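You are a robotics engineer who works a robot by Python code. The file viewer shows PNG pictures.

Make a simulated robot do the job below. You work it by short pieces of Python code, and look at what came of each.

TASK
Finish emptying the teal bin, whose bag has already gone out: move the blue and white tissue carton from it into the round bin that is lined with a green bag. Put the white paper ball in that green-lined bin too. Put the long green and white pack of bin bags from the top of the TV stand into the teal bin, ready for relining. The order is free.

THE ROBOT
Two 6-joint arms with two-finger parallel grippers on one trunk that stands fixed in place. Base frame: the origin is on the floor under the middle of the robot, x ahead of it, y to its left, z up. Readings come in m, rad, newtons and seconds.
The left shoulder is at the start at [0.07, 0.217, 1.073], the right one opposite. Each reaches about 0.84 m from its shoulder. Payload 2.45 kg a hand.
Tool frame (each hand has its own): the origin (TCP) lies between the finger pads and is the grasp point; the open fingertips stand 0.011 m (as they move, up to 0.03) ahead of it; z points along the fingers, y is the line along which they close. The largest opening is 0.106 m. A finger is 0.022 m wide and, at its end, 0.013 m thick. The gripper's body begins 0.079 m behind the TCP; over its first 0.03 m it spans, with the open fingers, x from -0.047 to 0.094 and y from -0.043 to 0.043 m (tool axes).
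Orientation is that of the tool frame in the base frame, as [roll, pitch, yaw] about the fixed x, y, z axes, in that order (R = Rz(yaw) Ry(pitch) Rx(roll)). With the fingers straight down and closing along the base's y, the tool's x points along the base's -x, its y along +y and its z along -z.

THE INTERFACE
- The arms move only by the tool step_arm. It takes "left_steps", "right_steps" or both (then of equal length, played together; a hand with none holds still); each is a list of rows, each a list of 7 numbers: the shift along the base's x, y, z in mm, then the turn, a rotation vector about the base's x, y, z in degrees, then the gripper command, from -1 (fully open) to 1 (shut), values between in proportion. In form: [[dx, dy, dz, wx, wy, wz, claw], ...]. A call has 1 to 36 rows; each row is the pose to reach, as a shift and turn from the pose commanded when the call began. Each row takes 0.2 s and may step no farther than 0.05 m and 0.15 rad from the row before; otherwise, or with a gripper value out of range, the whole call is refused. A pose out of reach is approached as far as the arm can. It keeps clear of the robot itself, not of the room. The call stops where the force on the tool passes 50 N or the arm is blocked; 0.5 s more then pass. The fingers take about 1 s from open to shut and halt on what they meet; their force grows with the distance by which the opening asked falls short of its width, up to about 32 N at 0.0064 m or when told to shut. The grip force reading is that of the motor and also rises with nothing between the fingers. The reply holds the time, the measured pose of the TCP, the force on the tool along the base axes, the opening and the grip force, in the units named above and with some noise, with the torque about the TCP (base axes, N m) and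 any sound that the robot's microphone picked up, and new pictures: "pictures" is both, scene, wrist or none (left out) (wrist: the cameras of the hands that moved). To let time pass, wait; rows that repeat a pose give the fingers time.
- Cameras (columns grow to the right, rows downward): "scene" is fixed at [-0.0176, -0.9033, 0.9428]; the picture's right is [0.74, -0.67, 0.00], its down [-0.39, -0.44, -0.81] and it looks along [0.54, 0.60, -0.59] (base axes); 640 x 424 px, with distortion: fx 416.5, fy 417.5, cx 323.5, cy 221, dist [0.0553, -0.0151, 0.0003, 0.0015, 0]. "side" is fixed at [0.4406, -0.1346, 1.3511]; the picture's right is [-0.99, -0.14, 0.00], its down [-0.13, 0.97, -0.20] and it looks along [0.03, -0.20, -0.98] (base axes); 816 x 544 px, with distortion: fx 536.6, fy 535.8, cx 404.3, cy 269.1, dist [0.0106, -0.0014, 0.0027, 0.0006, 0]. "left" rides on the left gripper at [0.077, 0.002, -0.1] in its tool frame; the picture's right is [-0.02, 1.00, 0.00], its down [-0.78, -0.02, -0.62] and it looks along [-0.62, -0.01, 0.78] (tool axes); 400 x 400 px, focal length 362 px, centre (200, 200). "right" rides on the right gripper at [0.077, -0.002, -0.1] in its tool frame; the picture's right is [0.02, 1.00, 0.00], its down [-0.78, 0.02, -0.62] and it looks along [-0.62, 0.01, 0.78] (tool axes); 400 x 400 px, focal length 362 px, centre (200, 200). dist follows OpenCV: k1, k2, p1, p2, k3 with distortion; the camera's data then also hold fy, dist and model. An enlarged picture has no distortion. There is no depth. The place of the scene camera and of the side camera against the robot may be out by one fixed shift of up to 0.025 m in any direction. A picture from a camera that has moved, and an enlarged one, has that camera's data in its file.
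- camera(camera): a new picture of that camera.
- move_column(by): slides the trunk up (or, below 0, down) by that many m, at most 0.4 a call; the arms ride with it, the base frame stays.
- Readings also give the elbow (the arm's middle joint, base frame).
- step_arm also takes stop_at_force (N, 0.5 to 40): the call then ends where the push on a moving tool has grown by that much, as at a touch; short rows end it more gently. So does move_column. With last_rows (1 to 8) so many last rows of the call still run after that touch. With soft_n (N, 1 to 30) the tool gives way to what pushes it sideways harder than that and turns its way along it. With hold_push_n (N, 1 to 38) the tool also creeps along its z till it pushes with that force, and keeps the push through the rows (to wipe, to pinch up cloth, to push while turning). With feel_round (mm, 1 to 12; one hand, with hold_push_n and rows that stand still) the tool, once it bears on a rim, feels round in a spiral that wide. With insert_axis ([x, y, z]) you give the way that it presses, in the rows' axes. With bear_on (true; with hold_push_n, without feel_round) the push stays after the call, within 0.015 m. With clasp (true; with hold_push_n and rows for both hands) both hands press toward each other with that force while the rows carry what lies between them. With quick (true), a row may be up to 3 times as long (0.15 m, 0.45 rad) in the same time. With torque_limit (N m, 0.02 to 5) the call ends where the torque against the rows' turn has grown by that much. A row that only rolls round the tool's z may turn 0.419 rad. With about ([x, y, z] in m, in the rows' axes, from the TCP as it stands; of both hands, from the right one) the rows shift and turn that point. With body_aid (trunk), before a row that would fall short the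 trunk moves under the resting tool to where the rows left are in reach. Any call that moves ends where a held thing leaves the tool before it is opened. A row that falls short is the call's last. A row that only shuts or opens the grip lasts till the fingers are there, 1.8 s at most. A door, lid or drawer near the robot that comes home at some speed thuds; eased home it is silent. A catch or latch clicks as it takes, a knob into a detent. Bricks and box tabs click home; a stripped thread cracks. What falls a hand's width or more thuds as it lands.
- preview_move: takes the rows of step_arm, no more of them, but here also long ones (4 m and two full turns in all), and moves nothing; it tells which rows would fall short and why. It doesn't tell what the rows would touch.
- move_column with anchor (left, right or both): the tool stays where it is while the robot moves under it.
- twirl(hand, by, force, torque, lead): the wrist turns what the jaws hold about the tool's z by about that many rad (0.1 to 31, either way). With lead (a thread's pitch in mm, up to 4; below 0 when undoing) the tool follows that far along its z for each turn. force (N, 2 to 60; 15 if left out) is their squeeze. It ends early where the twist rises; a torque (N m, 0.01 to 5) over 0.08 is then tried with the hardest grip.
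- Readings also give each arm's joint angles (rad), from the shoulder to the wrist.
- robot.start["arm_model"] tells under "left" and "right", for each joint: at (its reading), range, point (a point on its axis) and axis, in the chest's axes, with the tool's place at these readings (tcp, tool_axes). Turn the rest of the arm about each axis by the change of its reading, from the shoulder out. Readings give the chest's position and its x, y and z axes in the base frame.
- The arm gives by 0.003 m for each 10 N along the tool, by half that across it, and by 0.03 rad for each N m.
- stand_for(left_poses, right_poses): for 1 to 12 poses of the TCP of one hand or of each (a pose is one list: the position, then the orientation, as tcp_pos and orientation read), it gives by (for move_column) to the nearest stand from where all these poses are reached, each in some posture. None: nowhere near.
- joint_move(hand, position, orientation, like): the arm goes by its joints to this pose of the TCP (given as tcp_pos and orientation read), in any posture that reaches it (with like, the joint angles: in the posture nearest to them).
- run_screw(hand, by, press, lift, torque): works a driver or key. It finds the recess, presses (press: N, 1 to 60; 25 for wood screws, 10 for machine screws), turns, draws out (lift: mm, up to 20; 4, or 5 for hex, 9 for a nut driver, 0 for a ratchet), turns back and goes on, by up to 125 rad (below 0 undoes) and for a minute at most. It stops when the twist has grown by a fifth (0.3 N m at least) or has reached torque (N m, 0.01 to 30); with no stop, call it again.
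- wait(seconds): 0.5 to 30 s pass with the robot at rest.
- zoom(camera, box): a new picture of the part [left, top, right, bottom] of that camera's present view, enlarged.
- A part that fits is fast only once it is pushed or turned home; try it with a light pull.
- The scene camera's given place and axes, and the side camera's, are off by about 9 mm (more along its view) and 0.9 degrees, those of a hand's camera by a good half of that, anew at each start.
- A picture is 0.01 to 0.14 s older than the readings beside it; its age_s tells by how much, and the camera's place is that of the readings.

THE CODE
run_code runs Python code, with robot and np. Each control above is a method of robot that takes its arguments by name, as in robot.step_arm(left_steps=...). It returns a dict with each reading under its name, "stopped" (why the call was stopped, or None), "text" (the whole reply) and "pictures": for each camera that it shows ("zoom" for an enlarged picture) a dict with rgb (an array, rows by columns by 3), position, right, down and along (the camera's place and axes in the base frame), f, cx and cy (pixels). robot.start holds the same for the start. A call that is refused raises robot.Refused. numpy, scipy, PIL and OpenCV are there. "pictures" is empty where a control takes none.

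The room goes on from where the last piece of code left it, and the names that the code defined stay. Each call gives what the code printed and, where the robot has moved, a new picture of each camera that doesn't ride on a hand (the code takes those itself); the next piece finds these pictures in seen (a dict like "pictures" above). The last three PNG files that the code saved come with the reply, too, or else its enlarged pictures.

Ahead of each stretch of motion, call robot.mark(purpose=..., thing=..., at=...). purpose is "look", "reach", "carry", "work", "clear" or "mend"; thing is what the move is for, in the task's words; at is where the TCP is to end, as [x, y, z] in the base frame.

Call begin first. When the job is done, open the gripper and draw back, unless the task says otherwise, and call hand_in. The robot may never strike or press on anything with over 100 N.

Request:
begin()

```text
The code runs in /workdir/runs/start0.
clock: 0.0
left_tcp_pos: [0.4232, 0.2157, 0.6458]
left_orientation: [3.14, -0.004, -3.14]
left_contact_force: [0.1, 0.2, 0.2]
left_moment: [0.02, -0.01, 0.02]
left_finger_gap: 0.1059
left_grip_force: 0.0
left_joint angles: [0.033, 0.0, 0.0, 1.901, 0.0, -1.932, 0.0]
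left_elbow: [0.1092, 0.216, 0.7763]
right_tcp_pos: [0.334, -0.4054, 0.6453]
right_orientation: [3.139, -0.001, 3.141]
right_contact_force: [-1.0, -0.3, -0.8]
right_moment: [0.01, -0.02, 0.01]
right_finger_gap: 0.1059
right_grip_force: 0.0
right_joint angles: [-0.614, 1.461, 0.0, 2.005, 1.19, -1.065, 0.499]
right_elbow: [0.0765, -0.5113, 1.0293]
trunk travel left (down, up): [-0.546, 0.394]
chest position: [0.0026, -0.0012, 1.0736]
chest axes: [[1.0, -0.0002, -0.0019], [0.0002, 1.0, 0.0011], [0.0019, -0.0011, 1.0]]
at 0 s; pictures: scene, side
```

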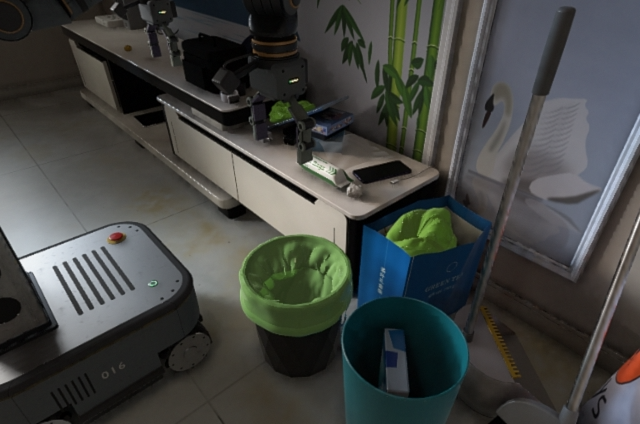

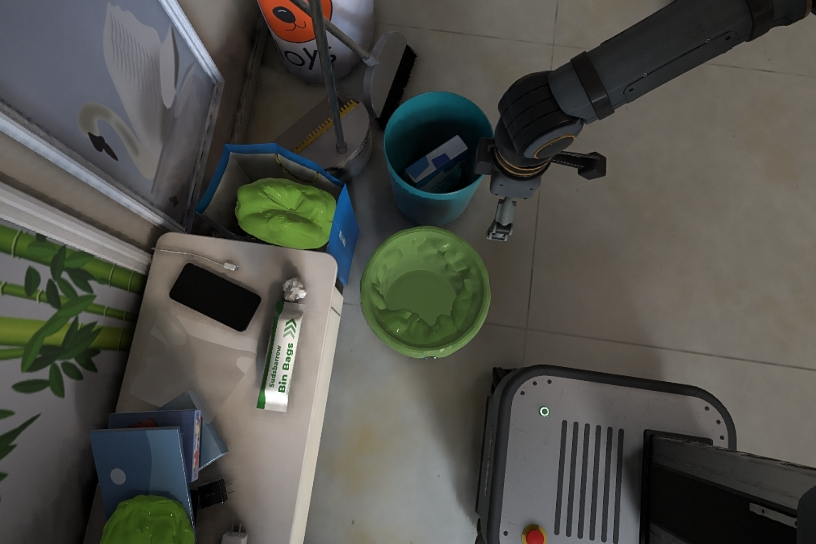

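```python
from PIL import Image
import cv2, json
print(robot.start.keys())
for k,v in robot.start['pictures'].items():
    print(k,{a:(b if a!='rgb' else b.shape) for a,b in v.items()})
print(robot.start['arm_model'])
def save(p,name): Image.fromarray(np.asarray(p['rgb']).astype(np.uint8)).save(name)
Z={}
Z['side_teal']=robot.zoom(camera='side',box=[370,80,510,230])['pictures']['zoom']
Z['scene_teal']=robot.zoom(camera='scene',box=[330,284,480,424])['pictures']['zoom']
Z['side_pack']=robot.zoom(camera='side',box=[200,265,360,425])['pictures']['zoom']
for k,v in Z.items():
    save(v,k+'.png'); print(k,{a:(b if a!='rgb' else b.shape) for a,b in v.items()})
```

```text
dict_keys(['stopped', 'text', 'clock', 'left_tcp_pos', 'left_orientation', 'left_contact_force', 'left_moment', 'left_finger_gap', 'left_grip_force', 'left_joint angles', 'left_elbow', 'right_tcp_pos', 'right_orientation', 'right_contact_force', 'right_moment', 'right_finger_gap', 'right_grip_force', 'right_joint angles', 'right_elbow', 'trunk travel left (down, up)', 'chest position', 'chest axes', 'pictures', 'arm_model'])
scene {'position': array([-0.0176, -0.9033,  0.9428]), 'right': array([ 0.7448, -0.6673,  0.    ]), 'down': array([-0.3932, -0.4389, -0.8079]), 'along': array([ 0.5391,  0.6018, -0.5893]), 'f': 416.5, 'cx': 323.5, 'cy': 221.0, 'fy': 417.5, 'dist': array([ 0.0553, -0.0151,  0.0003,  0.0015,  0.    ]), 'model': 'radial', 'age_s': 0.037, 'rgb': (424, 640, 3)}
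right {'position': array([ 0.2531, -0.4071,  0.7476]), 'right': array([-1.950e-02,  9.998e-01, -4.000e-04]), 'down': array([0.7846, 0.0156, 0.6199]), 'along': array([ 0.6198,  0.0118, -0.7846]), 'f': 361.9, 'cx': 200.0, 'cy': 200.0, 'age_s': 0.035, 'rgb': (400, 400, 3)}
left {'position': array([0.3466, 0.2179, 0.7441]), 'right': array([2.190e-02, 9.998e-01, 6.000e-04]), 'down': array([ 0.7839, -0.0176,  0.6206]), 'along': array([ 0.6205, -0.0131, -0.7841]), 'f': 361.9, 'cx': 200.0, 'cy': 200.0, 'age_s': 0.038, 'rgb': (400, 400, 3)}
side {'position': array([ 0.4406, -0.1346,  1.3511]), 'right': array([-0.9908, -0.1355,  0.    ]), 'down': array([-0.1327,  0.9706, -0.2009]), 'along': array([ 0.0272, -0.199 , -0.9796]), 'f': 536.6, 'cx': 404.3, 'cy': 269.1, 'fy': 535.8, 'dist': array([ 0.0106, -0.0014,  0.0027,  0.0006,  0.    ]), 'model': 'radial', 'age_s': 0.017, 'rgb': (544, 816, 3)}
{'left': {'at': [0.03264, 0.00035, 0.0, 1.90066, 0.00052, -1.93243, 0.00017], 'range': [[-1.15192, 2.96706], [-0.40143, 2.56563], [0.0, 0.0], [0.03491, 2.51327], [-2.86234, 2.86234], [-2.00713, 0.95993], [-3.00197, 3.00197]], 'point': [[0.068, 0.1488, 0.0004], [0.068, 0.2179, 0.0003], [0.0711, 0.2178, -0.0889], [0.1078, 0.2177, -0.2961], [0.2148, 0.2177, -0.2869], [0.4196, 0.2177, -0.2088], [0.4197, 0.2177, -0.2638]], 'axis': [[0.0, -1.0, 0.0011], [0.9994, 0.0, 0.0346], [0.0, 0.0, 0.0], [0.0, -1.0, 0.0007], [-0.9343, -0.0003, -0.3564], [-0.0001, -1.0, 0.0011], [-0.0028, 0.0011, 1.0]], 'slides': [False, False, False, False, False, False, False], 'tcp': [0.4202, 0.2175, -0.4258], 'tool_axes': [[-1.0, 0.0, -0.0028], [0.0, 1.0, -0.0011], [0.0028, -0.0011, -1.0]]}, 'right': {'at': [-0.61366, 1.46032, 0.0, 2.00608, 1.19014, -1.06483, 0.50004], 'range': [[-1.15192, 2.96706], [-0.40143, 2.56563], [0.0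, 0.0], [0.03491, 2.51327], [-2.86234, 2.86234], [-2.00713, 0.95993], [-3.00197, 3.00197]], 'point': [[0.068, -0.1465, 0.0007], [0.068, -0.2155, 0.0008], [0.0623, -0.3042, -0.0072], [0.0733, -0.5113, -0.0427], [0.1612, -0.4948, -0.1021], [0.3298, -0.403, -0.2081], [0.3299, -0.4031, -0.2631]], 'axis': [[0.0, -1.0, 0.0011], [-0.8186, 0.0006, 0.5744], [0.0, 0.0, 0.0], [0.5709, -0.1094, 0.8137], [0.7689, 0.4186, -0.4832], [0.4793, -0.8777, 0.0023], [0.0026, -0.0012, -1.0]], 'slides': [False, False, False, False, False, False, False], 'tcp': [0.3303, -0.4033, -0.4251], 'tool_axes': [[-1.0, 0.0002, -0.0026], [0.0002, 1.0, -0.0012], [0.0026, -0.0012, -1.0]]}}
side_teal {'position': array([ 0.4406, -0.1346,  1.3511]), 'right': array([-0.9908, -0.1355,  0.    ]), 'down': array([-0.1327,  0.9706, -0.2009]), 'along': array([ 0.0272, -0.199 , -0.9796]), 'f': 1932.2, 'cx': 279.4, 'cy': 682.8, 'age_s': 0.017, 'rgb': (542, 816, 3)}
scene_teal {'position': array([-0.0176, -0.9033,  0.9428]), 'right': array([ 0.7448, -0.6673,  0.    ]), 'down': array([-0.3932, -0.4389, -0.8079]), 'along': array([ 0.5391,  0.6018, -0.5893]), 'f': 1276.9, 'cx': 72.9, 'cy': -190.9, 'age_s': 0.037, 'rgb': (422, 640, 3)}
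side_pack {'position': array([ 0.4406, -0.1346,  1.3511]), 'right': array([-0.9908, -0.1355,  0.    ]), 'down': array([-0.1327,  0.9706, -0.2009]), 'along': array([ 0.0272, -0.199 , -0.9796]), 'f': 1818.2, 'cx': 828.8, 'cy': 14.4, 'age_s': 0.017, 'rgb': (542, 816, 3)}
at 0 s; pictures: side_teal.png, scene_teal.png, side_pack.png
```

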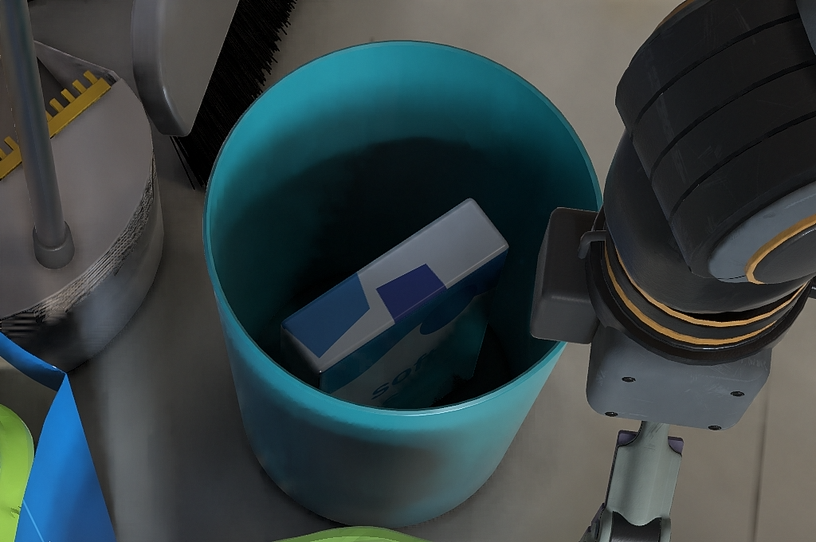

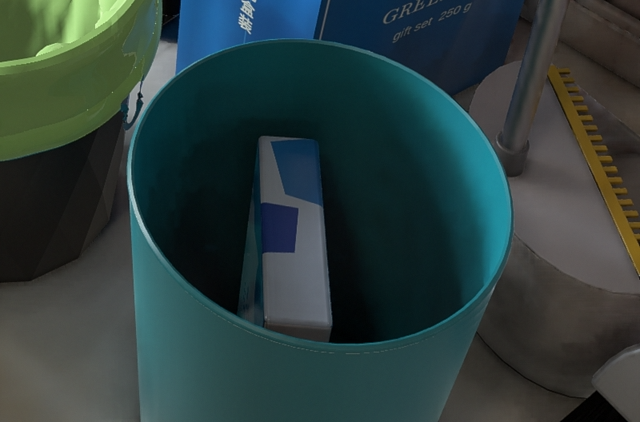

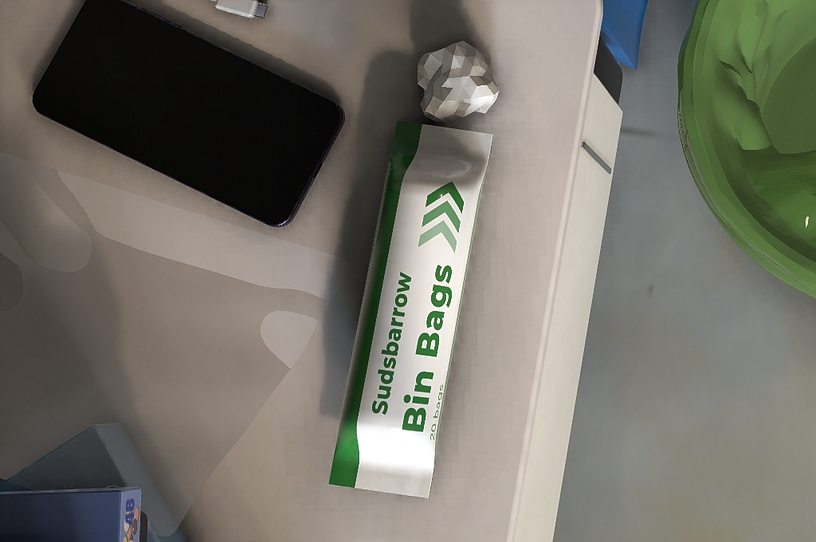

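```python
Z['scene_pack']=robot.zoom(camera='scene',box=[280,130,400,210])['pictures']['zoom']
Z['scene_bins']=robot.zoom(camera='scene',box=[220,210,520,424])['pictures']['zoom']
save(Z['scene_pack'],'scene_pack.png'); save(Z['scene_bins'],'scene_bins.png')
R0=robot.start['pictures']['right']
Image.fromarray(R0['rgb']).resize((800,800),Image.LANCZOS).save('r0.png')
for k,v in Z.items():
    print(k,{a:(b if a!='rgb' else b.shape) for a,b in v.items() if a in('f','cx','cy','rgb')})
```

```text
side_teal {'f': 1932.2, 'cx': 279.4, 'cy': 682.8, 'rgb': (542, 816, 3)}
scene_teal {'f': 1276.9, 'cx': 72.9, 'cy': -190.9, 'rgb': (422, 640, 3)}
side_pack {'f': 1818.2, 'cx': 828.8, 'cy': 14.4, 'rgb': (542, 816, 3)}
scene_pack {'f': 2210.6, 'cx': 232.9, 'cy': 480.5, 'rgb': (422, 640, 3)}
scene_bins {'f': 834.4, 'cx': 229.1, 'cy': 21.9, 'rgb': (422, 640, 3)}
at 0 s; pictures: scene_pack.png, scene_bins.png, r0.png
```

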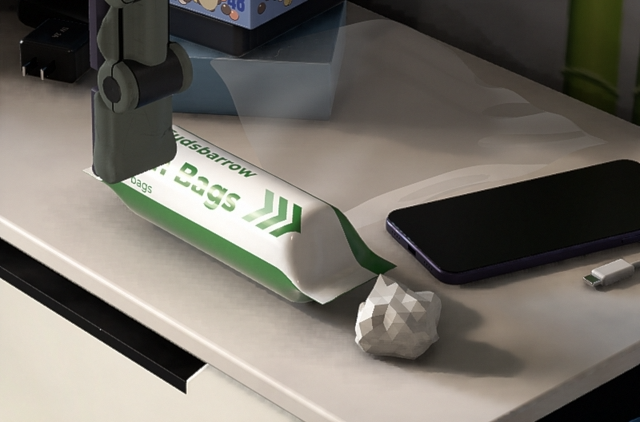

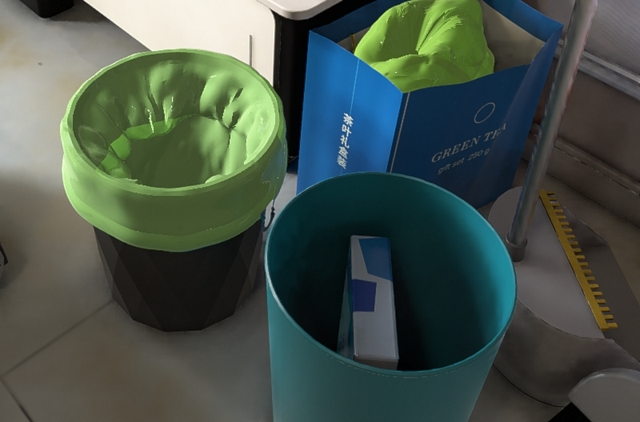

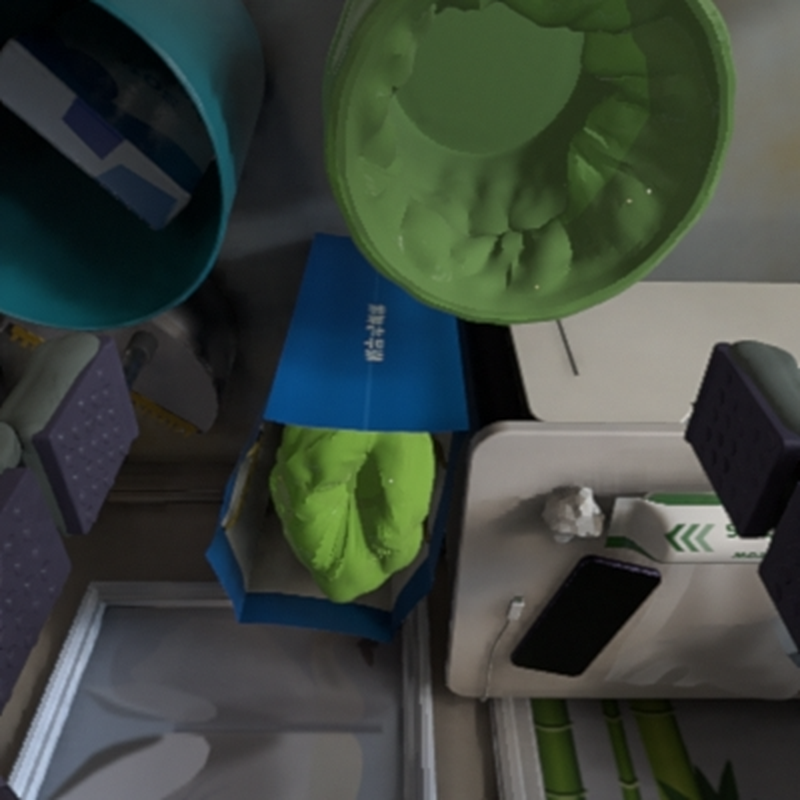

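```python
from scipy.spatial.transform import Rotation as Rot
from scipy.optimize import least_squares
def ray(p,u,v):
    if 'dist' in p:
        K=np.array([[p['f'],0,p['cx']],[0,p.get('fy',p['f']),p['cy']],[0,0,1]])
        x,y=cv2.undistortPoints(np.array([[[u,v]]],float),K,np.array(p['dist'])).ravel()
    else: x,y=(u-p['cx'])/p['f'],(v-p['cy'])/p['f']
    d=np.array(p['along'])+x*np.array(p['right'])+y*np.array(p['down'])
    return np.array(p['position'],float),d/np.linalg.norm(d)
def tri(obs):
    A=np.zeros((3,3));b=np.zeros(3);rs=[ray(*o) for o in obs]
    for o,d in rs:
        M=np.eye(3)-np.outer(d,d);A+=M;b+=M@o
    X=np.linalg.solve(A,b)
    return X,[round(float(np.linalg.norm(np.cross(X-o,d))),4) for o,d in rs]
def onz(p,u,v,z):
    o,d=ray(p,u,v);return o+d*(z-o[2])/d[2]
def proj(p,X):
    d=np.atleast_2d(X)-p['position'];z=d@p['along'];x=d@p['right']/z;y=d@p['down']/z
    if 'dist' in p:
        k1,k2,p1,p2,k3=p['dist'];r=x*x+y*y;s=1+k1*r+k2*r*r
        x,y=x*s+2*p1*x*y+p2*(r+2*x*x),y*s+p1*(r+2*y*y)+2*p2*x*y
    return np.c_[p['cx']+p['f']*x,p['cy']+p.get('fy',p['f'])*y]
np.set_printoptions(precision=4,suppress=True)
st,ct,sp,cp=Z['side_teal'],Z['scene_teal'],Z['side_pack'],Z['scene_pack']
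pts={'A':[(st,472,197),(ct,332,325)],
'B':[(st,510,247),(ct,264,322),(R0,6,20)],
'C':[(st,320,369),(ct,259,136),(R0,95,98.5)],
'D':[(st,281,323),(ct,318,139),(R0,77.5,114.5)],
'ball':[(sp,457,82),(cp,398,320),(R0,287,257)],
'pk1':[(sp,493,134),(cp,322,304),(R0,307,249)],
'pk2':[(sp,397,121),(cp,397,266),(R0,303,273.5)],
'pk3':[(sp,429,498),(cp,83,170)],
'usb':[(sp,240,8),(cp,610,272),(R0,258,305)]}
for k,o in pts.items():
    print(k,*tri(o))
    if len(o)==3: print('   side+scene',*tri(o[:2]),' side+r',*tri([o[0],o[2]]),' scene+r',*tri(o[1:]))
Z['side_hand']=robot.zoom(camera='side',box=[450,130,620,250])['pictures']['zoom']
Z['scene_hand']=robot.zoom(camera='scene',box=[200,50,380,170])['pictures']['zoom']
def mark_img(p,Xs,name,scale=1):
    im=np.ascontiguousarray(p['rgb']).copy()
    if scale!=1: im=cv2.resize(im,None,fx=scale,fy=scale,interpolation=cv2.INTER_CUBIC)
    for u,v in proj(p,np.array(Xs)): cv2.circle(im,(int(round(u*scale)),int(round(v*scale))),2,(255,0,0),-1)
    Image.fromarray(im).save(name)
T=np.array(robot.start['right_tcp_pos'])
tips=[T+[sx*0.011,sy*0.053,-0.011] for sx in(-1,1) for sy in(-1,1)]
mark_img(Z['side_hand'],tips,'a.png');mark_img(Z['scene_hand'],tips,'b.png');mark_img(R0,tips,'c.png',2)
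```

```text
A [ 0.3936 -0.6811  0.2366] [0.0015, 0.0015]
B [ 0.3653 -0.6531  0.2368] [0.0025, 0.0026, 0.0024]
   side+scene [ 0.366  -0.652   0.2346] [0.002, 0.002]  side+r [ 0.367  -0.6578  0.2288] [0.0016, 0.0016]  scene+r [ 0.363  -0.6533  0.2402] [0.0017, 0.0017]
C [ 0.4705 -0.5569  0.2358] [0.0031, 0.003, 0.0015]
   side+scene [ 0.4712 -0.5562  0.2354] [0.0029, 0.0029]  side+r [ 0.4737 -0.5612  0.2264] [0.0003, 0.0003]  scene+r [ 0.4672 -0.5567  0.239 ] [0.001, 0.001]
D [ 0.498  -0.5858  0.235 ] [0.0033, 0.0022, 0.0038]
   side+scene [ 0.4999 -0.5839  0.2336] [0.0017, 0.0017]  side+r [ 0.5021 -0.5921  0.221 ] [0.0018, 0.0018]  scene+r [ 0.4927 -0.5866  0.2414] [0.0002, 0.0002]
ball [ 0.6634 -0.2673  0.3655] [0.0028, 0.002, 0.0017]
   side+scene [ 0.6634 -0.2683  0.365 ] [0.0022, 0.0022]  side+r [ 0.6636 -0.2676  0.3671] [0.002, 0.002]  scene+r [ 0.6649 -0.2648  0.3631] [0.0011, 0.0011]
pk1 [ 0.6372 -0.2418  0.3732] [0.0022, 0.0027, 0.0005]
   side+scene [ 0.6371 -0.2417  0.3729] [0.0024, 0.0024]  side+r [ 0.6385 -0.2424  0.3732] [0.0009, 0.0009]  scene+r [ 0.6336 -0.243   0.3755] [0.0014, 0.0014]
pk2 [ 0.6896 -0.2403  0.3748] [0.0031, 0.0025, 0.0024]
   side+scene [ 0.6897 -0.2414  0.3737] [0.0025, 0.0025]  side+r [ 0.6894 -0.2406  0.3775] [0.0023, 0.0023]  scene+r [ 0.6927 -0.2364  0.3711] [0.0016, 0.0016]
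pk3 [ 0.639  -0.0494  0.3692] [0.0011, 0.0011]
usb [ 0.794  -0.2945  0.3559] [0.0015, 0.0043, 0.0036]
   side+scene [ 0.7942 -0.2948  0.3525] [0.0023, 0.0023]  side+r [ 0.7929 -0.2946  0.3611] [0.0004, 0.0004]  scene+r [ 0.7947 -0.2935  0.3549] [0.0039, 0.0039]
at 0 s; pictures: a.png, b.png, c.png
```

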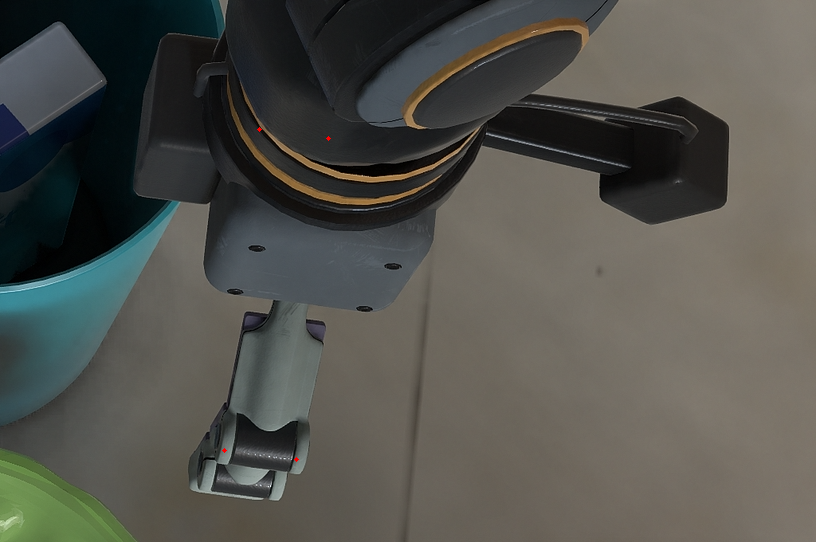

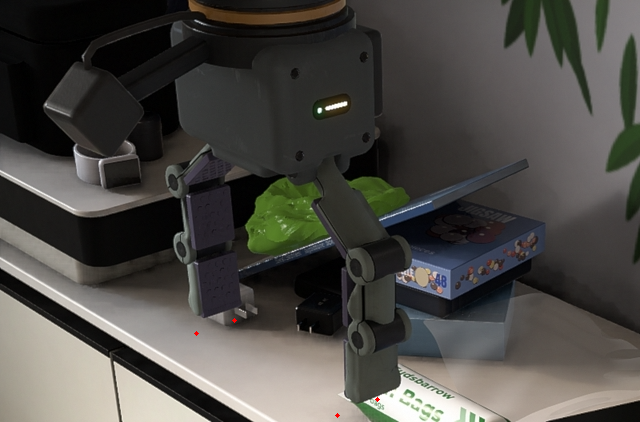

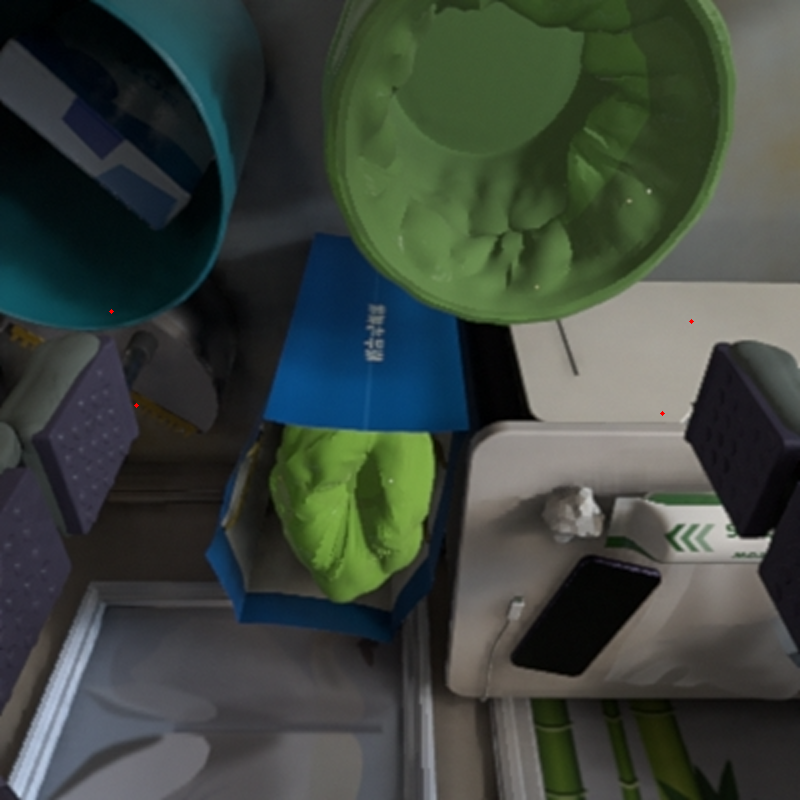

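```python
def fit_circle(obs,x0):
    def f(x): return [np.linalg.norm(onz(p,u,v,x[2])[:2]-x[:2])-x[3] for p,u,v in obs]
    r=least_squares(f,x0);return r.x,np.abs(r.fun).max()
o1=[(st,*q) for q in [(405,41),(204,220),(420,413),(598,200),(278,82),(540,93),(250,340),(540,362)]]
o2=[(ct,*q) for q in [(128,170),(290,39),(514,215),(350,348),(200,296),(450,95),(470,310),(180,75)]]
o3=[(R0,u/2,v/2) for u,v in [(90,329),(233,170),(200,282),(140,5),(0,314),(205,80)]]
print('teal',fit_circle(o1+o2,[.43,-.6,.3,.11]),fit_circle(o1+o2+o3,[.43,-.6,.3,.11]))
Z['side_green']=robot.zoom(camera='side',box=[340,215,510,370])['pictures']['zoom'];save(Z['side_green'],'a.png')
Z['scene_green']=robot.zoom(camera='scene',box=[220,225,380,385])['pictures']['zoom'];save(Z['scene_green'],'b.png')
Z['side_broom']=robot.zoom(camera='side',box=[180,0,520,240])['pictures']['zoom'];save(Z['side_broom'],'c.png')
```

```text
teal (array([ 0.4336, -0.6305,  0.2951,  0.1161]), np.float64(0.0038479993665684747)) (array([ 0.4325, -0.6294,  0.2944,  0.1174]), np.float64(0.009269918286243115))
at 0 s; pictures: a.png, b.png, c.png
```

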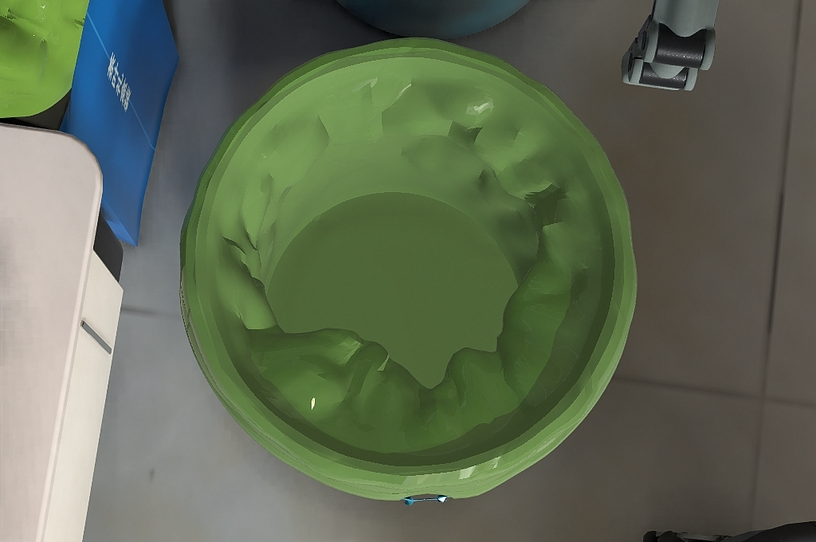

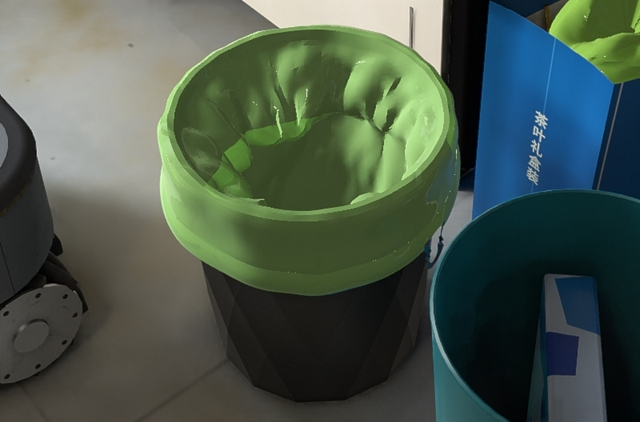

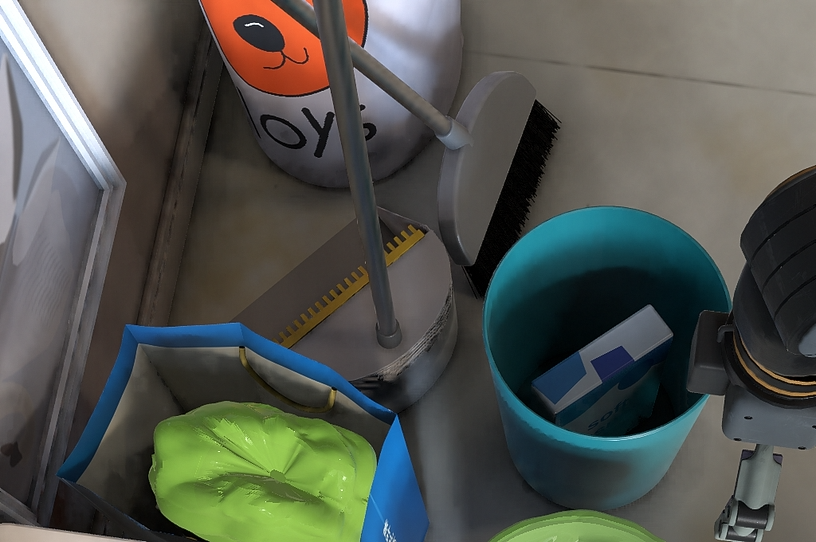

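```python
sg,cg=Z['side_green'],Z['scene_green']
o1=[(sg,*q) for q in [(405,55),(197,260),(405,466),(616,265),(260,113),(552,112),(258,405),(550,408)]]
o2=[(cg,*q) for q in [(310,29),(174,125),(295,211),(446,118),(215,55),(410,58),(215,190),(400,183)]]
print('green inner',fit_circle(o1+o2,[.43,-.3,.3,.11]))
for z in (0.0,0.02,0.05,.1):
    print(z,[onz(sg,*q,z) for q in [(395,193),(270,310),(518,285)]], [onz(R0,q[0]/2,q[1]/2,z) for q in [(490,153),(398,95),(583,45)]])
print('folds',[onz(sg,*q,0.2) for q in [(275,330),(360,335),(430,388),(460,350),(500,345),(538,240),(262,260),(400,135)]])
S0,C0=robot.start['pictures']['side'],robot.start['pictures']['scene']
print('dustpan handle foot',tri([(Z['side_broom'],388,328),(ct,511,145)]))
# handle direction: planes
def plane(p,a,b):
    o,d1=ray(p,*a);_,d2=ray(p,*b);n=np.cross(d1,d2);return n/np.linalg.norm(n),o
n1,p1=plane(S0,(341,148),(316,0));n2,p2=plane(C0,(470,330),(567,12))
for z in(.2,.4,.6,.8,.9):
    print(z,np.linalg.solve(np.array([n1,n2,[0,0,1]]),[n1@p1,n2@p2,z]))
# hand outline
print('hand cam',tri([(Z['side_hand'],665,160),(Z['scene_hand'],93,105)]))
for q in [(135,190),(160,35)]: print(onz(Z['side_hand'],*q,0.645+0.12)-T)
print('cam out',onz(Z['side_hand'],727,205,0.75)-T,onz(Z['side_hand'],727,120,0.75)-T)
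A,B,C,D=[tri(pts[k])[0] for k in 'ABCD']
print((A+B+C+D)/4,np.linalg.norm(A-B),np.linalg.norm(C-D),np.linalg.norm(A-D),np.linalg.norm(B-C),np.degrees(np.arctan2(*((C+D-A-B)[[1,0]]))))
for name,P in dict(carton=[.432,-.62,.21,np.pi,0,np.pi+.74],green=[.43,-.33,.24,np.pi,0,np.pi+.74],ball=[.663,-.267,.365,np.pi,0,np.pi+1.57],ball2=[.663,-.267,.365,np.pi,0,np.pi+1.2],pack=[.665,-.146,.37,np.pi,0,np.pi+1.57],teal=[.432,-.63,.15,np.pi,0,np.pi+.74],up=[.432,-.62,.56,np.pi,0,np.pi+.74]).items():
    print(name,robot.stand_for(right_poses=[P])['text'])
```

```text
green inner (array([ 0.4226, -0.3181,  0.278 ,  0.1197]), np.float64(0.005233010738958557))
0.0 [array([ 0.4345, -0.4124,  0.    ]), array([ 0.5132, -0.3141,  0.    ]), array([ 0.3369, -0.3567,  0.    ])] [array([ 0.5155, -0.3089,  0.    ]), array([ 0.4599, -0.4053,  0.    ]), array([ 0.4111, -0.2307,  0.    ])]
0.02 [array([ 0.4346, -0.4083,  0.02  ]), array([ 0.5121, -0.3115,  0.02  ]), array([ 0.3385, -0.3535,  0.02  ])] [array([ 0.5085, -0.3116,  0.02  ]), array([ 0.4543, -0.4054,  0.02  ]), array([ 0.4068, -0.2354,  0.02  ])]
0.05 [array([ 0.4347, -0.4021,  0.05  ]), array([ 0.5105, -0.3075,  0.05  ]), array([ 0.3408, -0.3485,  0.05  ])] [array([ 0.4979, -0.3155,  0.05  ]), array([ 0.446 , -0.4055,  0.05  ]), array([ 0.4005, -0.2425,  0.05  ])]
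0.1 [array([ 0.4349, -0.3918,  0.1   ]), array([ 0.5078, -0.3008,  0.1   ]), array([ 0.3446, -0.3403,  0.1   ])] [array([ 0.4804, -0.3221,  0.1   ]), array([ 0.4322, -0.4056,  0.1   ]), array([ 0.3899, -0.2543,  0.1   ])]
folds [array([ 0.4976, -0.2757,  0.2   ]), array([ 0.4452, -0.2797,  0.2   ]), array([ 0.3984, -0.2531,  0.2   ]), array([ 0.383 , -0.2788,  0.2   ]), array([ 0.3589, -0.2852,  0.2   ]), array([ 0.3432, -0.3537,  0.2   ]), array([ 0.5119, -0.3179,  0.2   ]), array([ 0.4371, -0.4087,  0.2   ])]
dustpan handle foot (array([ 0.6613, -0.6531,  0.1588]), [0.003, 0.003])
0.2 [ 0.6624 -0.6525  0.2   ]
0.4 [ 0.6536 -0.6538  0.4   ]
0.6 [ 0.6448 -0.655   0.6   ]
0.8 [ 0.636  -0.6563  0.8   ]
0.9 [ 0.6316 -0.6569  0.9   ]
hand cam (array([ 0.2578, -0.404 ,  0.7669]), [0.0006, 0.0006])
[0.0583 0.0269 0.1197]
[ 0.0565 -0.0166  0.1197]
cam out [-0.098   0.0037  0.1047] [-0.0965 -0.0202  0.1047]
[ 0.4319 -0.6192  0.2361] 0.03982959790953722 0.03991941434732883 0.14140486243038947 0.14253433695005702 42.421721206872185
carton by: -0.5
green by: -0.3
ball by: None
ball2 by: None
pack by: None
teal by: -0.5
up by: -0.3
at 0 s; pictures: scene, side
```

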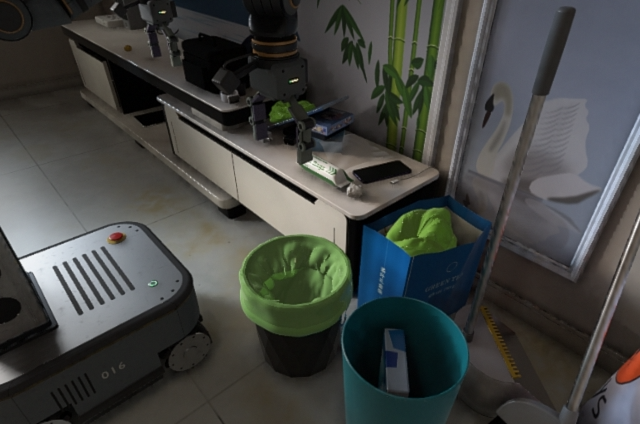

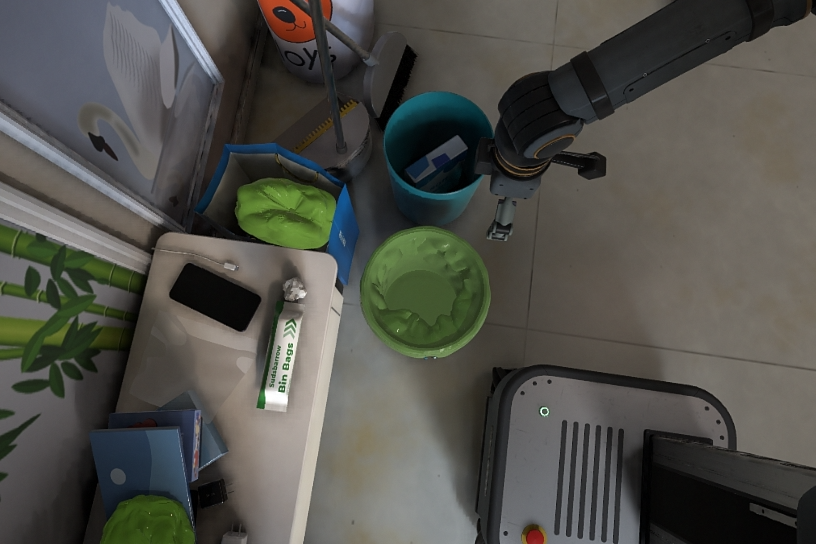

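```python
AM=robot.start['arm_model']
CH0=np.array(robot.start['chest position'])
def fk(hand,q,chz):
    m=AM[hand];R=np.eye(3);t=np.zeros(3);P=[]
    for i in range(7):
        p=np.array(m['point'][i]);a=np.array(m['axis'][i])
        P.append(R@p+t)
        if np.linalg.norm(a)>0:
            Ri=Rot.from_rotvec(a/np.linalg.norm(a)*(q[i]-m['at'][i])).as_matrix()
            t=R@(p-Ri@p)+t;R=R@Ri
    c=np.array([CH0[0],CH0[1],chz])
    return R@np.array(m['tcp'])+t+c,R@np.array(m['tool_axes']).T,np.array(P)+c
def ik(hand,pos,Rm,chz,q0):
    m=AM[hand];idx=[0,1,3,4,5,6];rg=np.array(m['range'])[idx]
    def full(x):
        q=np.zeros(7);q[idx]=x;return q
    def f(x):
        p,R,_=fk(hand,full(x),chz)
        return np.r_[p-pos,0.2*Rot.from_matrix(R@Rm.T).as_rotvec()]
    r=least_squares(f,np.clip(np.array(q0)[idx],rg[:,0]+1e-4,rg[:,1]-1e-4),bounds=(rg[:,0],rg[:,1]))
    return full(r.x),np.linalg.norm(r.fun)
RD=np.diag([-1.,1,-1])
def ori(yaw=0,tx=0,ty=0):
    return Rot.from_euler('y',ty,degrees=True).as_matrix()@Rot.from_euler('x',tx,degrees=True).as_matrix()@Rot.from_euler('z',yaw,degrees=True).as_matrix()@RD
q0=robot.start['right_joint angles']
for chz in(0.673,0.62,0.57,0.53):
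    print('chest',chz)
    for n,(p,R) in dict(carton=([.432,-.62,.21],ori(42)),up=([.432,-.62,.54],ori(42)),gup=([.428,-.335,.54],ori(12)),green=([.428,-.335,.22],ori(12)),gball=([.428,-.335,.11],ori(12)),ball=([.663,-.267,.365],ori(90)),ballm=([.663,-.267,.365],ori(-90)),pack=([.664,-.146,.37],ori(90)),teal=([.44,-.62,.12],ori(42))).items():
        q,e=ik('right',np.array(p),R,chz,q0);P=fk('right',q,chz)[2]
        print('  ',n,q.round(2),round(e,4),'elbow',P[3].round(3))
print('teal bottom',[onz(st,*q,0) for q in [(375,527),(270,480),(480,490),(320,514),(430,519)]])
print('estop',tri([(S0,535,537),(C0,116,237)]),'green button',tri([(S0,544,411),(C0,153,283)]))
L0=robot.start['pictures']['left']
Image.fromarray(L0['rgb']).resize((800,800),Image.LANCZOS).save('l0.png')
def bright(p,name,g=0.5,scale=1):
    im=(255*(np.asarray(p['rgb'])/255.)**g).astype(np.uint8)
    if scale!=1: im=cv2.resize(im,None,fx=scale,fy=scale,interpolation=cv2.INTER_CUBIC)
    Image.fromarray(im).save(name)
bright(st,'a.png')
Z['r_carton']=robot.zoom(camera='right',box=[0,0,160,160])['pictures']['zoom'];bright(Z['r_carton'],'b.png')
```

```text
chest 0.673
   carton [ 0.4   0.83  0.    0.79  0.76 -1.41 -1.29] 0.0 elbow [ 0.175 -0.437  0.5  ]
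   up [-0.32  2.02  0.    1.18  2.1  -1.43 -1.09] 0.0 elbow [ 0.139 -0.485  0.786]
   gup [-0.19  2.47  0.    2.    2.37 -1.06  0.09] 0.0 elbow [ 0.144 -0.401  0.897]
   green [ 0.02  0.45  0.    1.74  0.46 -1.75 -0.13] 0.0 elbow [ 0.106 -0.346  0.407]
   gball [ 0.04  0.32  0.    1.4   0.32 -1.45 -0.26] 0.0 elbow [ 0.112 -0.309  0.392]
   ball [ 1.04  0.09  0.    0.71  0.05 -1.76 -1.64] 0.0 elbow [ 0.342 -0.243  0.55 ]
   ballm [ 1.04  0.09  0.    0.71  0.05 -1.76  1.5 ] 0.0 elbow [ 0.342 -0.243  0.55 ]
   pack [ 1.07 -0.13  0.    0.69 -0.06 -1.76 -1.47] 0.0 elbow [ 0.343 -0.18   0.557]
   teal [ 0.69  0.68  0.    0.19  0.57 -1.04 -1.5 ] 0.0144 elbow [ 0.242 -0.403  0.515]
chest 0.62
   carton [ 0.32  0.93  0.    0.98  0.87 -1.52 -1.2 ] 0.0 elbow [ 0.155 -0.456  0.462]
   up [-0.3   2.1   0.    1.11  2.17 -1.52 -1.13] 0.0 elbow [ 0.143 -0.473  0.756]
   gup [-0.11  2.54  0.    1.94  2.49 -1.17  0.01] 0.0 elbow [ 0.126 -0.385  0.862]
   green [ 0.05  0.53  0.    1.86  0.56 -1.87 -0.06] 0.0 elbow [ 0.114 -0.367  0.366]
   gball [ 0.02  0.37  0.    1.59  0.38 -1.6  -0.2 ] 0.0 elbow [ 0.105 -0.326  0.345]
   ball [-0.7   2.57  0.    1.7   2.86 -0.4  -1.78] 0.1398 elbow [ 0.254 -0.379  0.793]
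   ballm [ 1.1   0.09  0.    0.78  0.05 -1.88  1.5 ] 0.0 elbow [ 0.348 -0.244  0.512]
   pack [ 1.12 -0.13  0.    0.75 -0.06 -1.87 -1.47] 0.0 elbow [ 0.349 -0.179  0.519]
   teal [ 0.58  0.74  0.    0.48  0.63 -1.28 -1.41] 0.0 elbow [ 0.216 -0.418  0.454]
chest 0.57
   carton [ 0.3   1.03  0.    1.09  0.96 -1.61 -1.14] 0.0 elbow [ 0.144 -0.471  0.432]
   up [-0.32  2.19  0.    1.    2.26 -1.61 -1.19] 0.0 elbow [ 0.153 -0.458  0.727]
   gup [-0.03  2.57  0.    1.87  2.56 -1.28 -0.05] 0.0066 elbow [ 0.107 -0.379  0.82 ]
   green [-0.83  2.54  0.    1.94  2.16 -0.48  0.25] 0.0 elbow [ 0.271 -0.385  0.716]
   gball [ 0.02  0.44  0.    1.73  0.45 -1.73 -0.14] 0.0 elbow [ 0.105 -0.344  0.302]
   ball [-0.61  2.57  0.    1.69  2.86 -0.49 -1.76] 0.1368 elbow [ 0.238 -0.379  0.758]
   ballm [-0.61  2.57  0.    1.69  2.86 -0.49  1.38] 0.1368 elbow [ 0.238 -0.379  0.758]
   pack [-0.58  2.57  0.    1.84  0.29  0.41  0.92] 0.1961 elbow [ 0.231 -0.379  0.764]
   teal [ 0.43  0.83  0.    0.79  0.75 -1.44 -1.28] 0.0 elbow [ 0.181 -0.437  0.401]
chest 0.53
   carton [ 0.31  1.09  0.    1.16  1.02 -1.67 -1.1 ] 0.0 elbow [ 0.14  -0.481  0.41 ]
   up [-0.36  2.27  0.    0.87  2.34 -1.69 -1.25] 0.0 elbow [ 0.166 -0.444  0.7  ]
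   gup [ 0.03  2.57  0.    1.81  2.6  -1.36 -0.09] 0.0162 elbow [ 0.092 -0.379  0.781]
   green [-0.69  2.49  0.    1.99  2.14 -0.6   0.25] 0.0 elbow [ 0.243 -0.398  0.695]
   gball [ 0.04  0.5   0.    1.82  0.52 -1.83 -0.09] 0.0 elbow [ 0.11  -0.359  0.271]
   ball [-0.54  2.57  0.    1.68  2.86 -0.56 -1.75] 0.1367 elbow [ 0.225 -0.379  0.73 ]
   ballm [-0.54  2.57  0.    1.68  2.86 -0.56  1.39] 0.1367 elbow [ 0.225 -0.379  0.73 ]
   pack [-0.41  2.57  0.    1.97  2.86 -0.32 -1.68] 0.2017 elbow [ 0.196 -0.379  0.749]
   teal [ 0.38  0.9   0.    0.94  0.82 -1.53 -1.22] 0.0 elbow [ 0.166 -0.451  0.371]
teal bottom [array([ 0.425 , -0.5328,  0.    ]), array([ 0.5054, -0.5578,  0.    ]), array([ 0.3527, -0.571 ,  0.    ]), array([ 0.4658, -0.5372,  0.    ]), array([ 0.3862, -0.5442,  0.    ])]
estop (array([0.1573, 0.12  , 0.2495]), [0.0009, 0.0009]) green button (array([ 0.1577, -0.1113,  0.2487]), [0.0002, 0.0002])
at 0 s; pictures: l0.png, a.png, b.png
```

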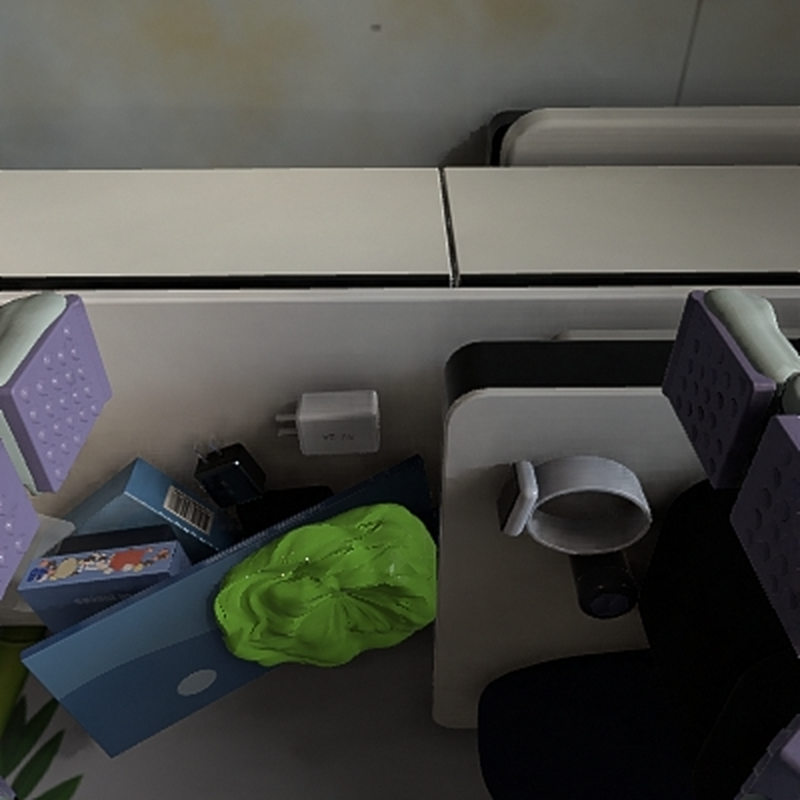

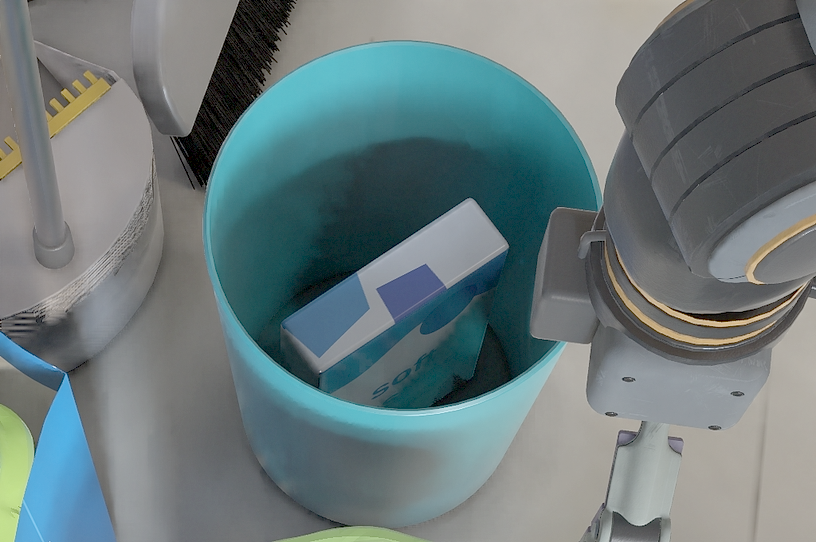

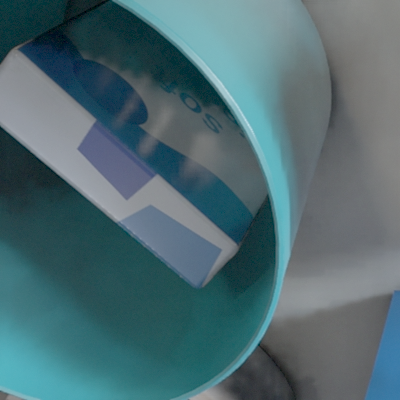

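```python
for z in (0,0.03,.06,.1): print(z,onz(st,472,377,z))
print(B)
Z['side_ball']=robot.zoom(camera='side',box=[250,255,350,335])['pictures']['zoom'];bright(Z['side_ball'],'a.png',0.8)
Z['r_ball']=robot.zoom(camera='right',box=[240,200,390,350])['pictures']['zoom'];bright(Z['r_ball'],'b.png',0.7,2)
Z['scene_ball']=robot.zoom(camera='scene',box=[310,150,420,225])['pictures']['zoom'];bright(Z['scene_ball'],'c.png',0.7)
```

```text
0 [ 0.3685 -0.6565  0.    ]
0.03 [ 0.3701 -0.6449  0.03  ]
0.06 [ 0.3717 -0.6333  0.06  ]
0.1 [ 0.3739 -0.6179  0.1   ]
[ 0.3653 -0.6531  0.2368]
at 0 s; pictures: a.png, b.png, c.png
```

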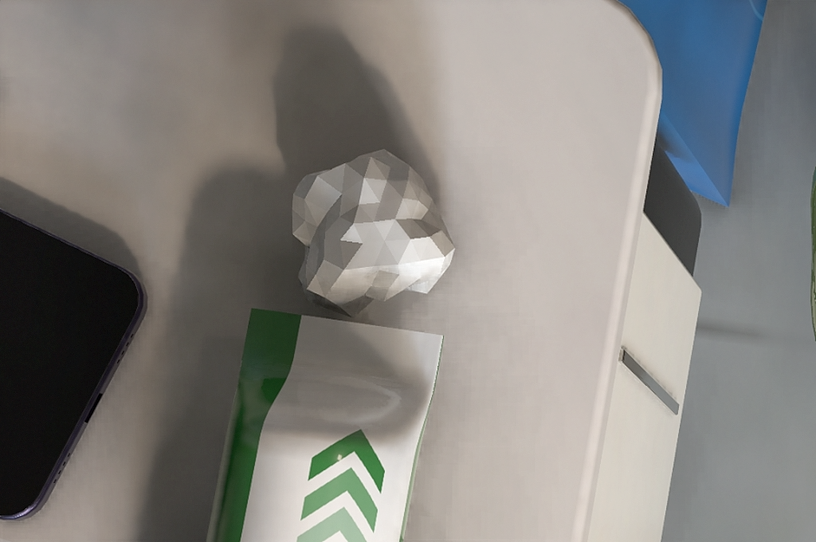

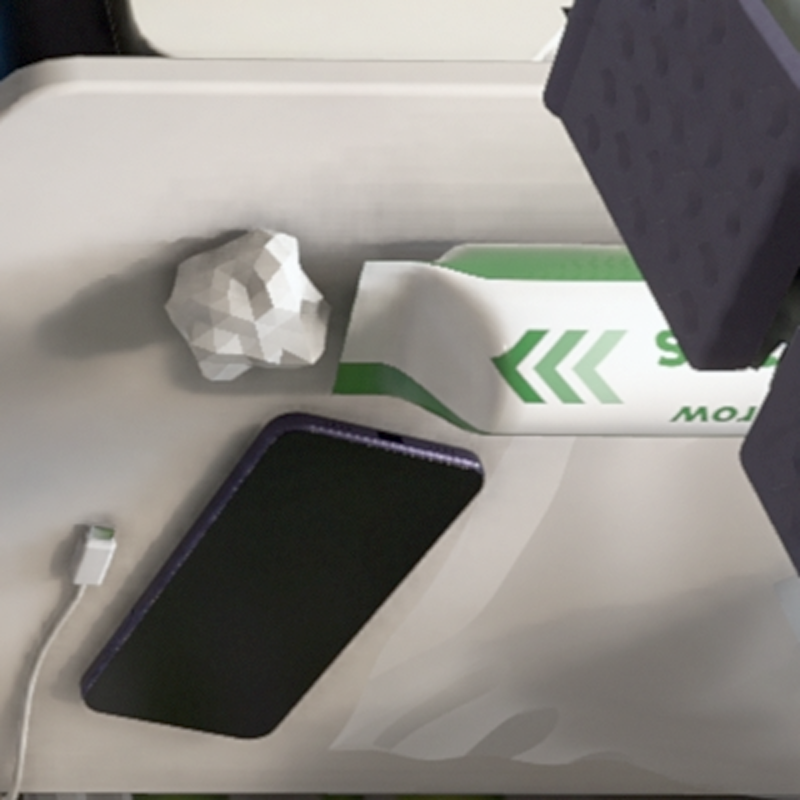

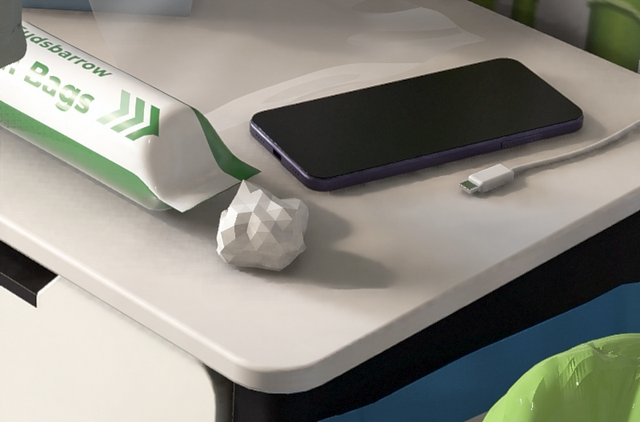

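```python
cmd={'p':np.array(robot.start['right_tcp_pos']),'R':RD.copy(),'g':-1.0}
def row(p,R,g):
    return [*((np.array(p)-cmd['p'])*1000),*Rot.from_matrix(R@cmd['R'].T).as_rotvec(degrees=True),g]
def prev(ws):
    r=robot.preview_move(right_steps=[[float(x) for x in row(p,R,-1)] for p,R in ws]);return r['text']
for dz in (0.39,0.44):
    print(dz,'ball',prev([([.663,-.267,.46+dz],ori(90)),([.663,-.267,.383+dz],ori(90))]))
    print(dz,'pack',prev([([.664,-.146,.46+dz],ori(90)),([.664,-.146,.383+dz],ori(90))]))
    print(dz,'pack tilt-',prev([([.664,-.12,.46+dz],ori(90,-30)),([.664,-.12,.383+dz],ori(90,-30))]))
    print(dz,'pack tilt+',prev([([.664,-.19,.46+dz],ori(-90,40)),([.664,-.19,.383+dz],ori(-90,40))]))
print(tri([(sg,275,330),(R0,285,72.5)]))
for z in(.16,.2,.24): print(z,[onz(R0,u/2,v/2,z)[:2] for u,v in [(440,10),(490,5),(530,25),(583,35),(398,90),(420,40)]],[onz(sg,*q,z)[:2] for q in [(460,350),(500,345),(518,285),(538,240),(480,185)]])
```

```text
0.39 ball right hand would fall short: row 1, 2 (row 1: joint 5 at its end (1 is at the shoulder); short by 0.238 m and 0.908 rad; another posture of the arm reaches the last pose; with body_aid the robot looks for a place from which the rows are in reach)
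0.39 pack right hand would fall short: row 1, 2 (row 1: joint 5 at its end (1 is at the shoulder); short by 0.309 m and 1.03 rad; another posture of the arm reaches the last pose; with body_aid the robot looks for a place from which the rows are in reach)
0.39 pack tilt- right hand would fall short: row 1, 2 (row 1: joint 5 at its end (1 is at the shoulder); short by 0.378 m and 1.274 rad; no clear posture reaches the last pose from here; with body_aid the robot looks for a place from which the rows are in reach)
0.39 pack tilt+ right hand would fall short: row 1 (row 1: joint 5 at its end (1 is at the shoulder); short by 0.291 m and 1.1 rad; another posture of the arm reaches the last pose; with body_aid the robot looks for a place from which the rows are in reach)
0.44 ball right hand would fall short: row 1, 2 (row 1: joint 5 at its end (1 is at the shoulder); short by 0.271 m and 0.96 rad; another posture of the arm reaches the last pose; with body_aid the robot looks for a place from which the rows are in reach)
0.44 pack right hand would fall short: row 1, 2 (row 1: joint 5 at its end (1 is at the shoulder); short by 0.337 m and 1.065 rad; another posture of the arm reaches the last pose; with body_aid the robot looks for a place from which the rows are in reach)
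0.44 pack tilt- right hand would fall short: row 1, 2 (row 1: joint 5 at its end (1 is at the shoulder); short by 0.402 m and 1.292 rad; no clear posture reaches the last pose from here; it does with the tool turned by [0.192, -0.157, 0.087] rad about the base axes; with body_aid the robot looks for a place from which the rows are in reach)
0.44 pack tilt+ right hand would fall short: row 1, 2 (row 1: joint 5 at its end (1 is at the shoulder); short by 0.32 m and 1.134 rad; another posture of the arm reaches the last pose; with body_aid the robot looks for a place from which the rows are in reach)
(array([ 0.4833, -0.2705,  0.1223]), [0.0232, 0.0232])
0.16 [array([ 0.356 , -0.3763]), array([ 0.3521, -0.3403]), array([ 0.3646, -0.3097]), array([ 0.3705, -0.2696]), array([ 0.4119, -0.4058]), array([ 0.3762, -0.3901])] [array([ 0.381 , -0.2838]), array([ 0.3561, -0.2905]), array([ 0.3492, -0.3304]), array([ 0.3398, -0.3613]), array([ 0.3812, -0.3922])]
0.2 [array([ 0.349 , -0.3784]), array([ 0.3454, -0.3449]), array([ 0.357 , -0.3163]), array([ 0.3625, -0.279 ]), array([ 0.4011, -0.4059]), array([ 0.3678, -0.3912])] [array([ 0.383 , -0.2788]), array([ 0.3589, -0.2852]), array([ 0.3523, -0.3239]), array([ 0.3432, -0.3537]), array([ 0.3832, -0.3836])]
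0.24 [array([ 0.342 , -0.3805]), array([ 0.3386, -0.3494]), array([ 0.3494, -0.323 ]), array([ 0.3545, -0.2883]), array([ 0.3903, -0.406 ]), array([ 0.3595, -0.3924])] [array([ 0.385 , -0.2738]), array([ 0.3618, -0.28  ]), array([ 0.3553, -0.3173]), array([ 0.3466, -0.3461]), array([ 0.3852, -0.3749])]
at 0 s; pictures: scene, side
```

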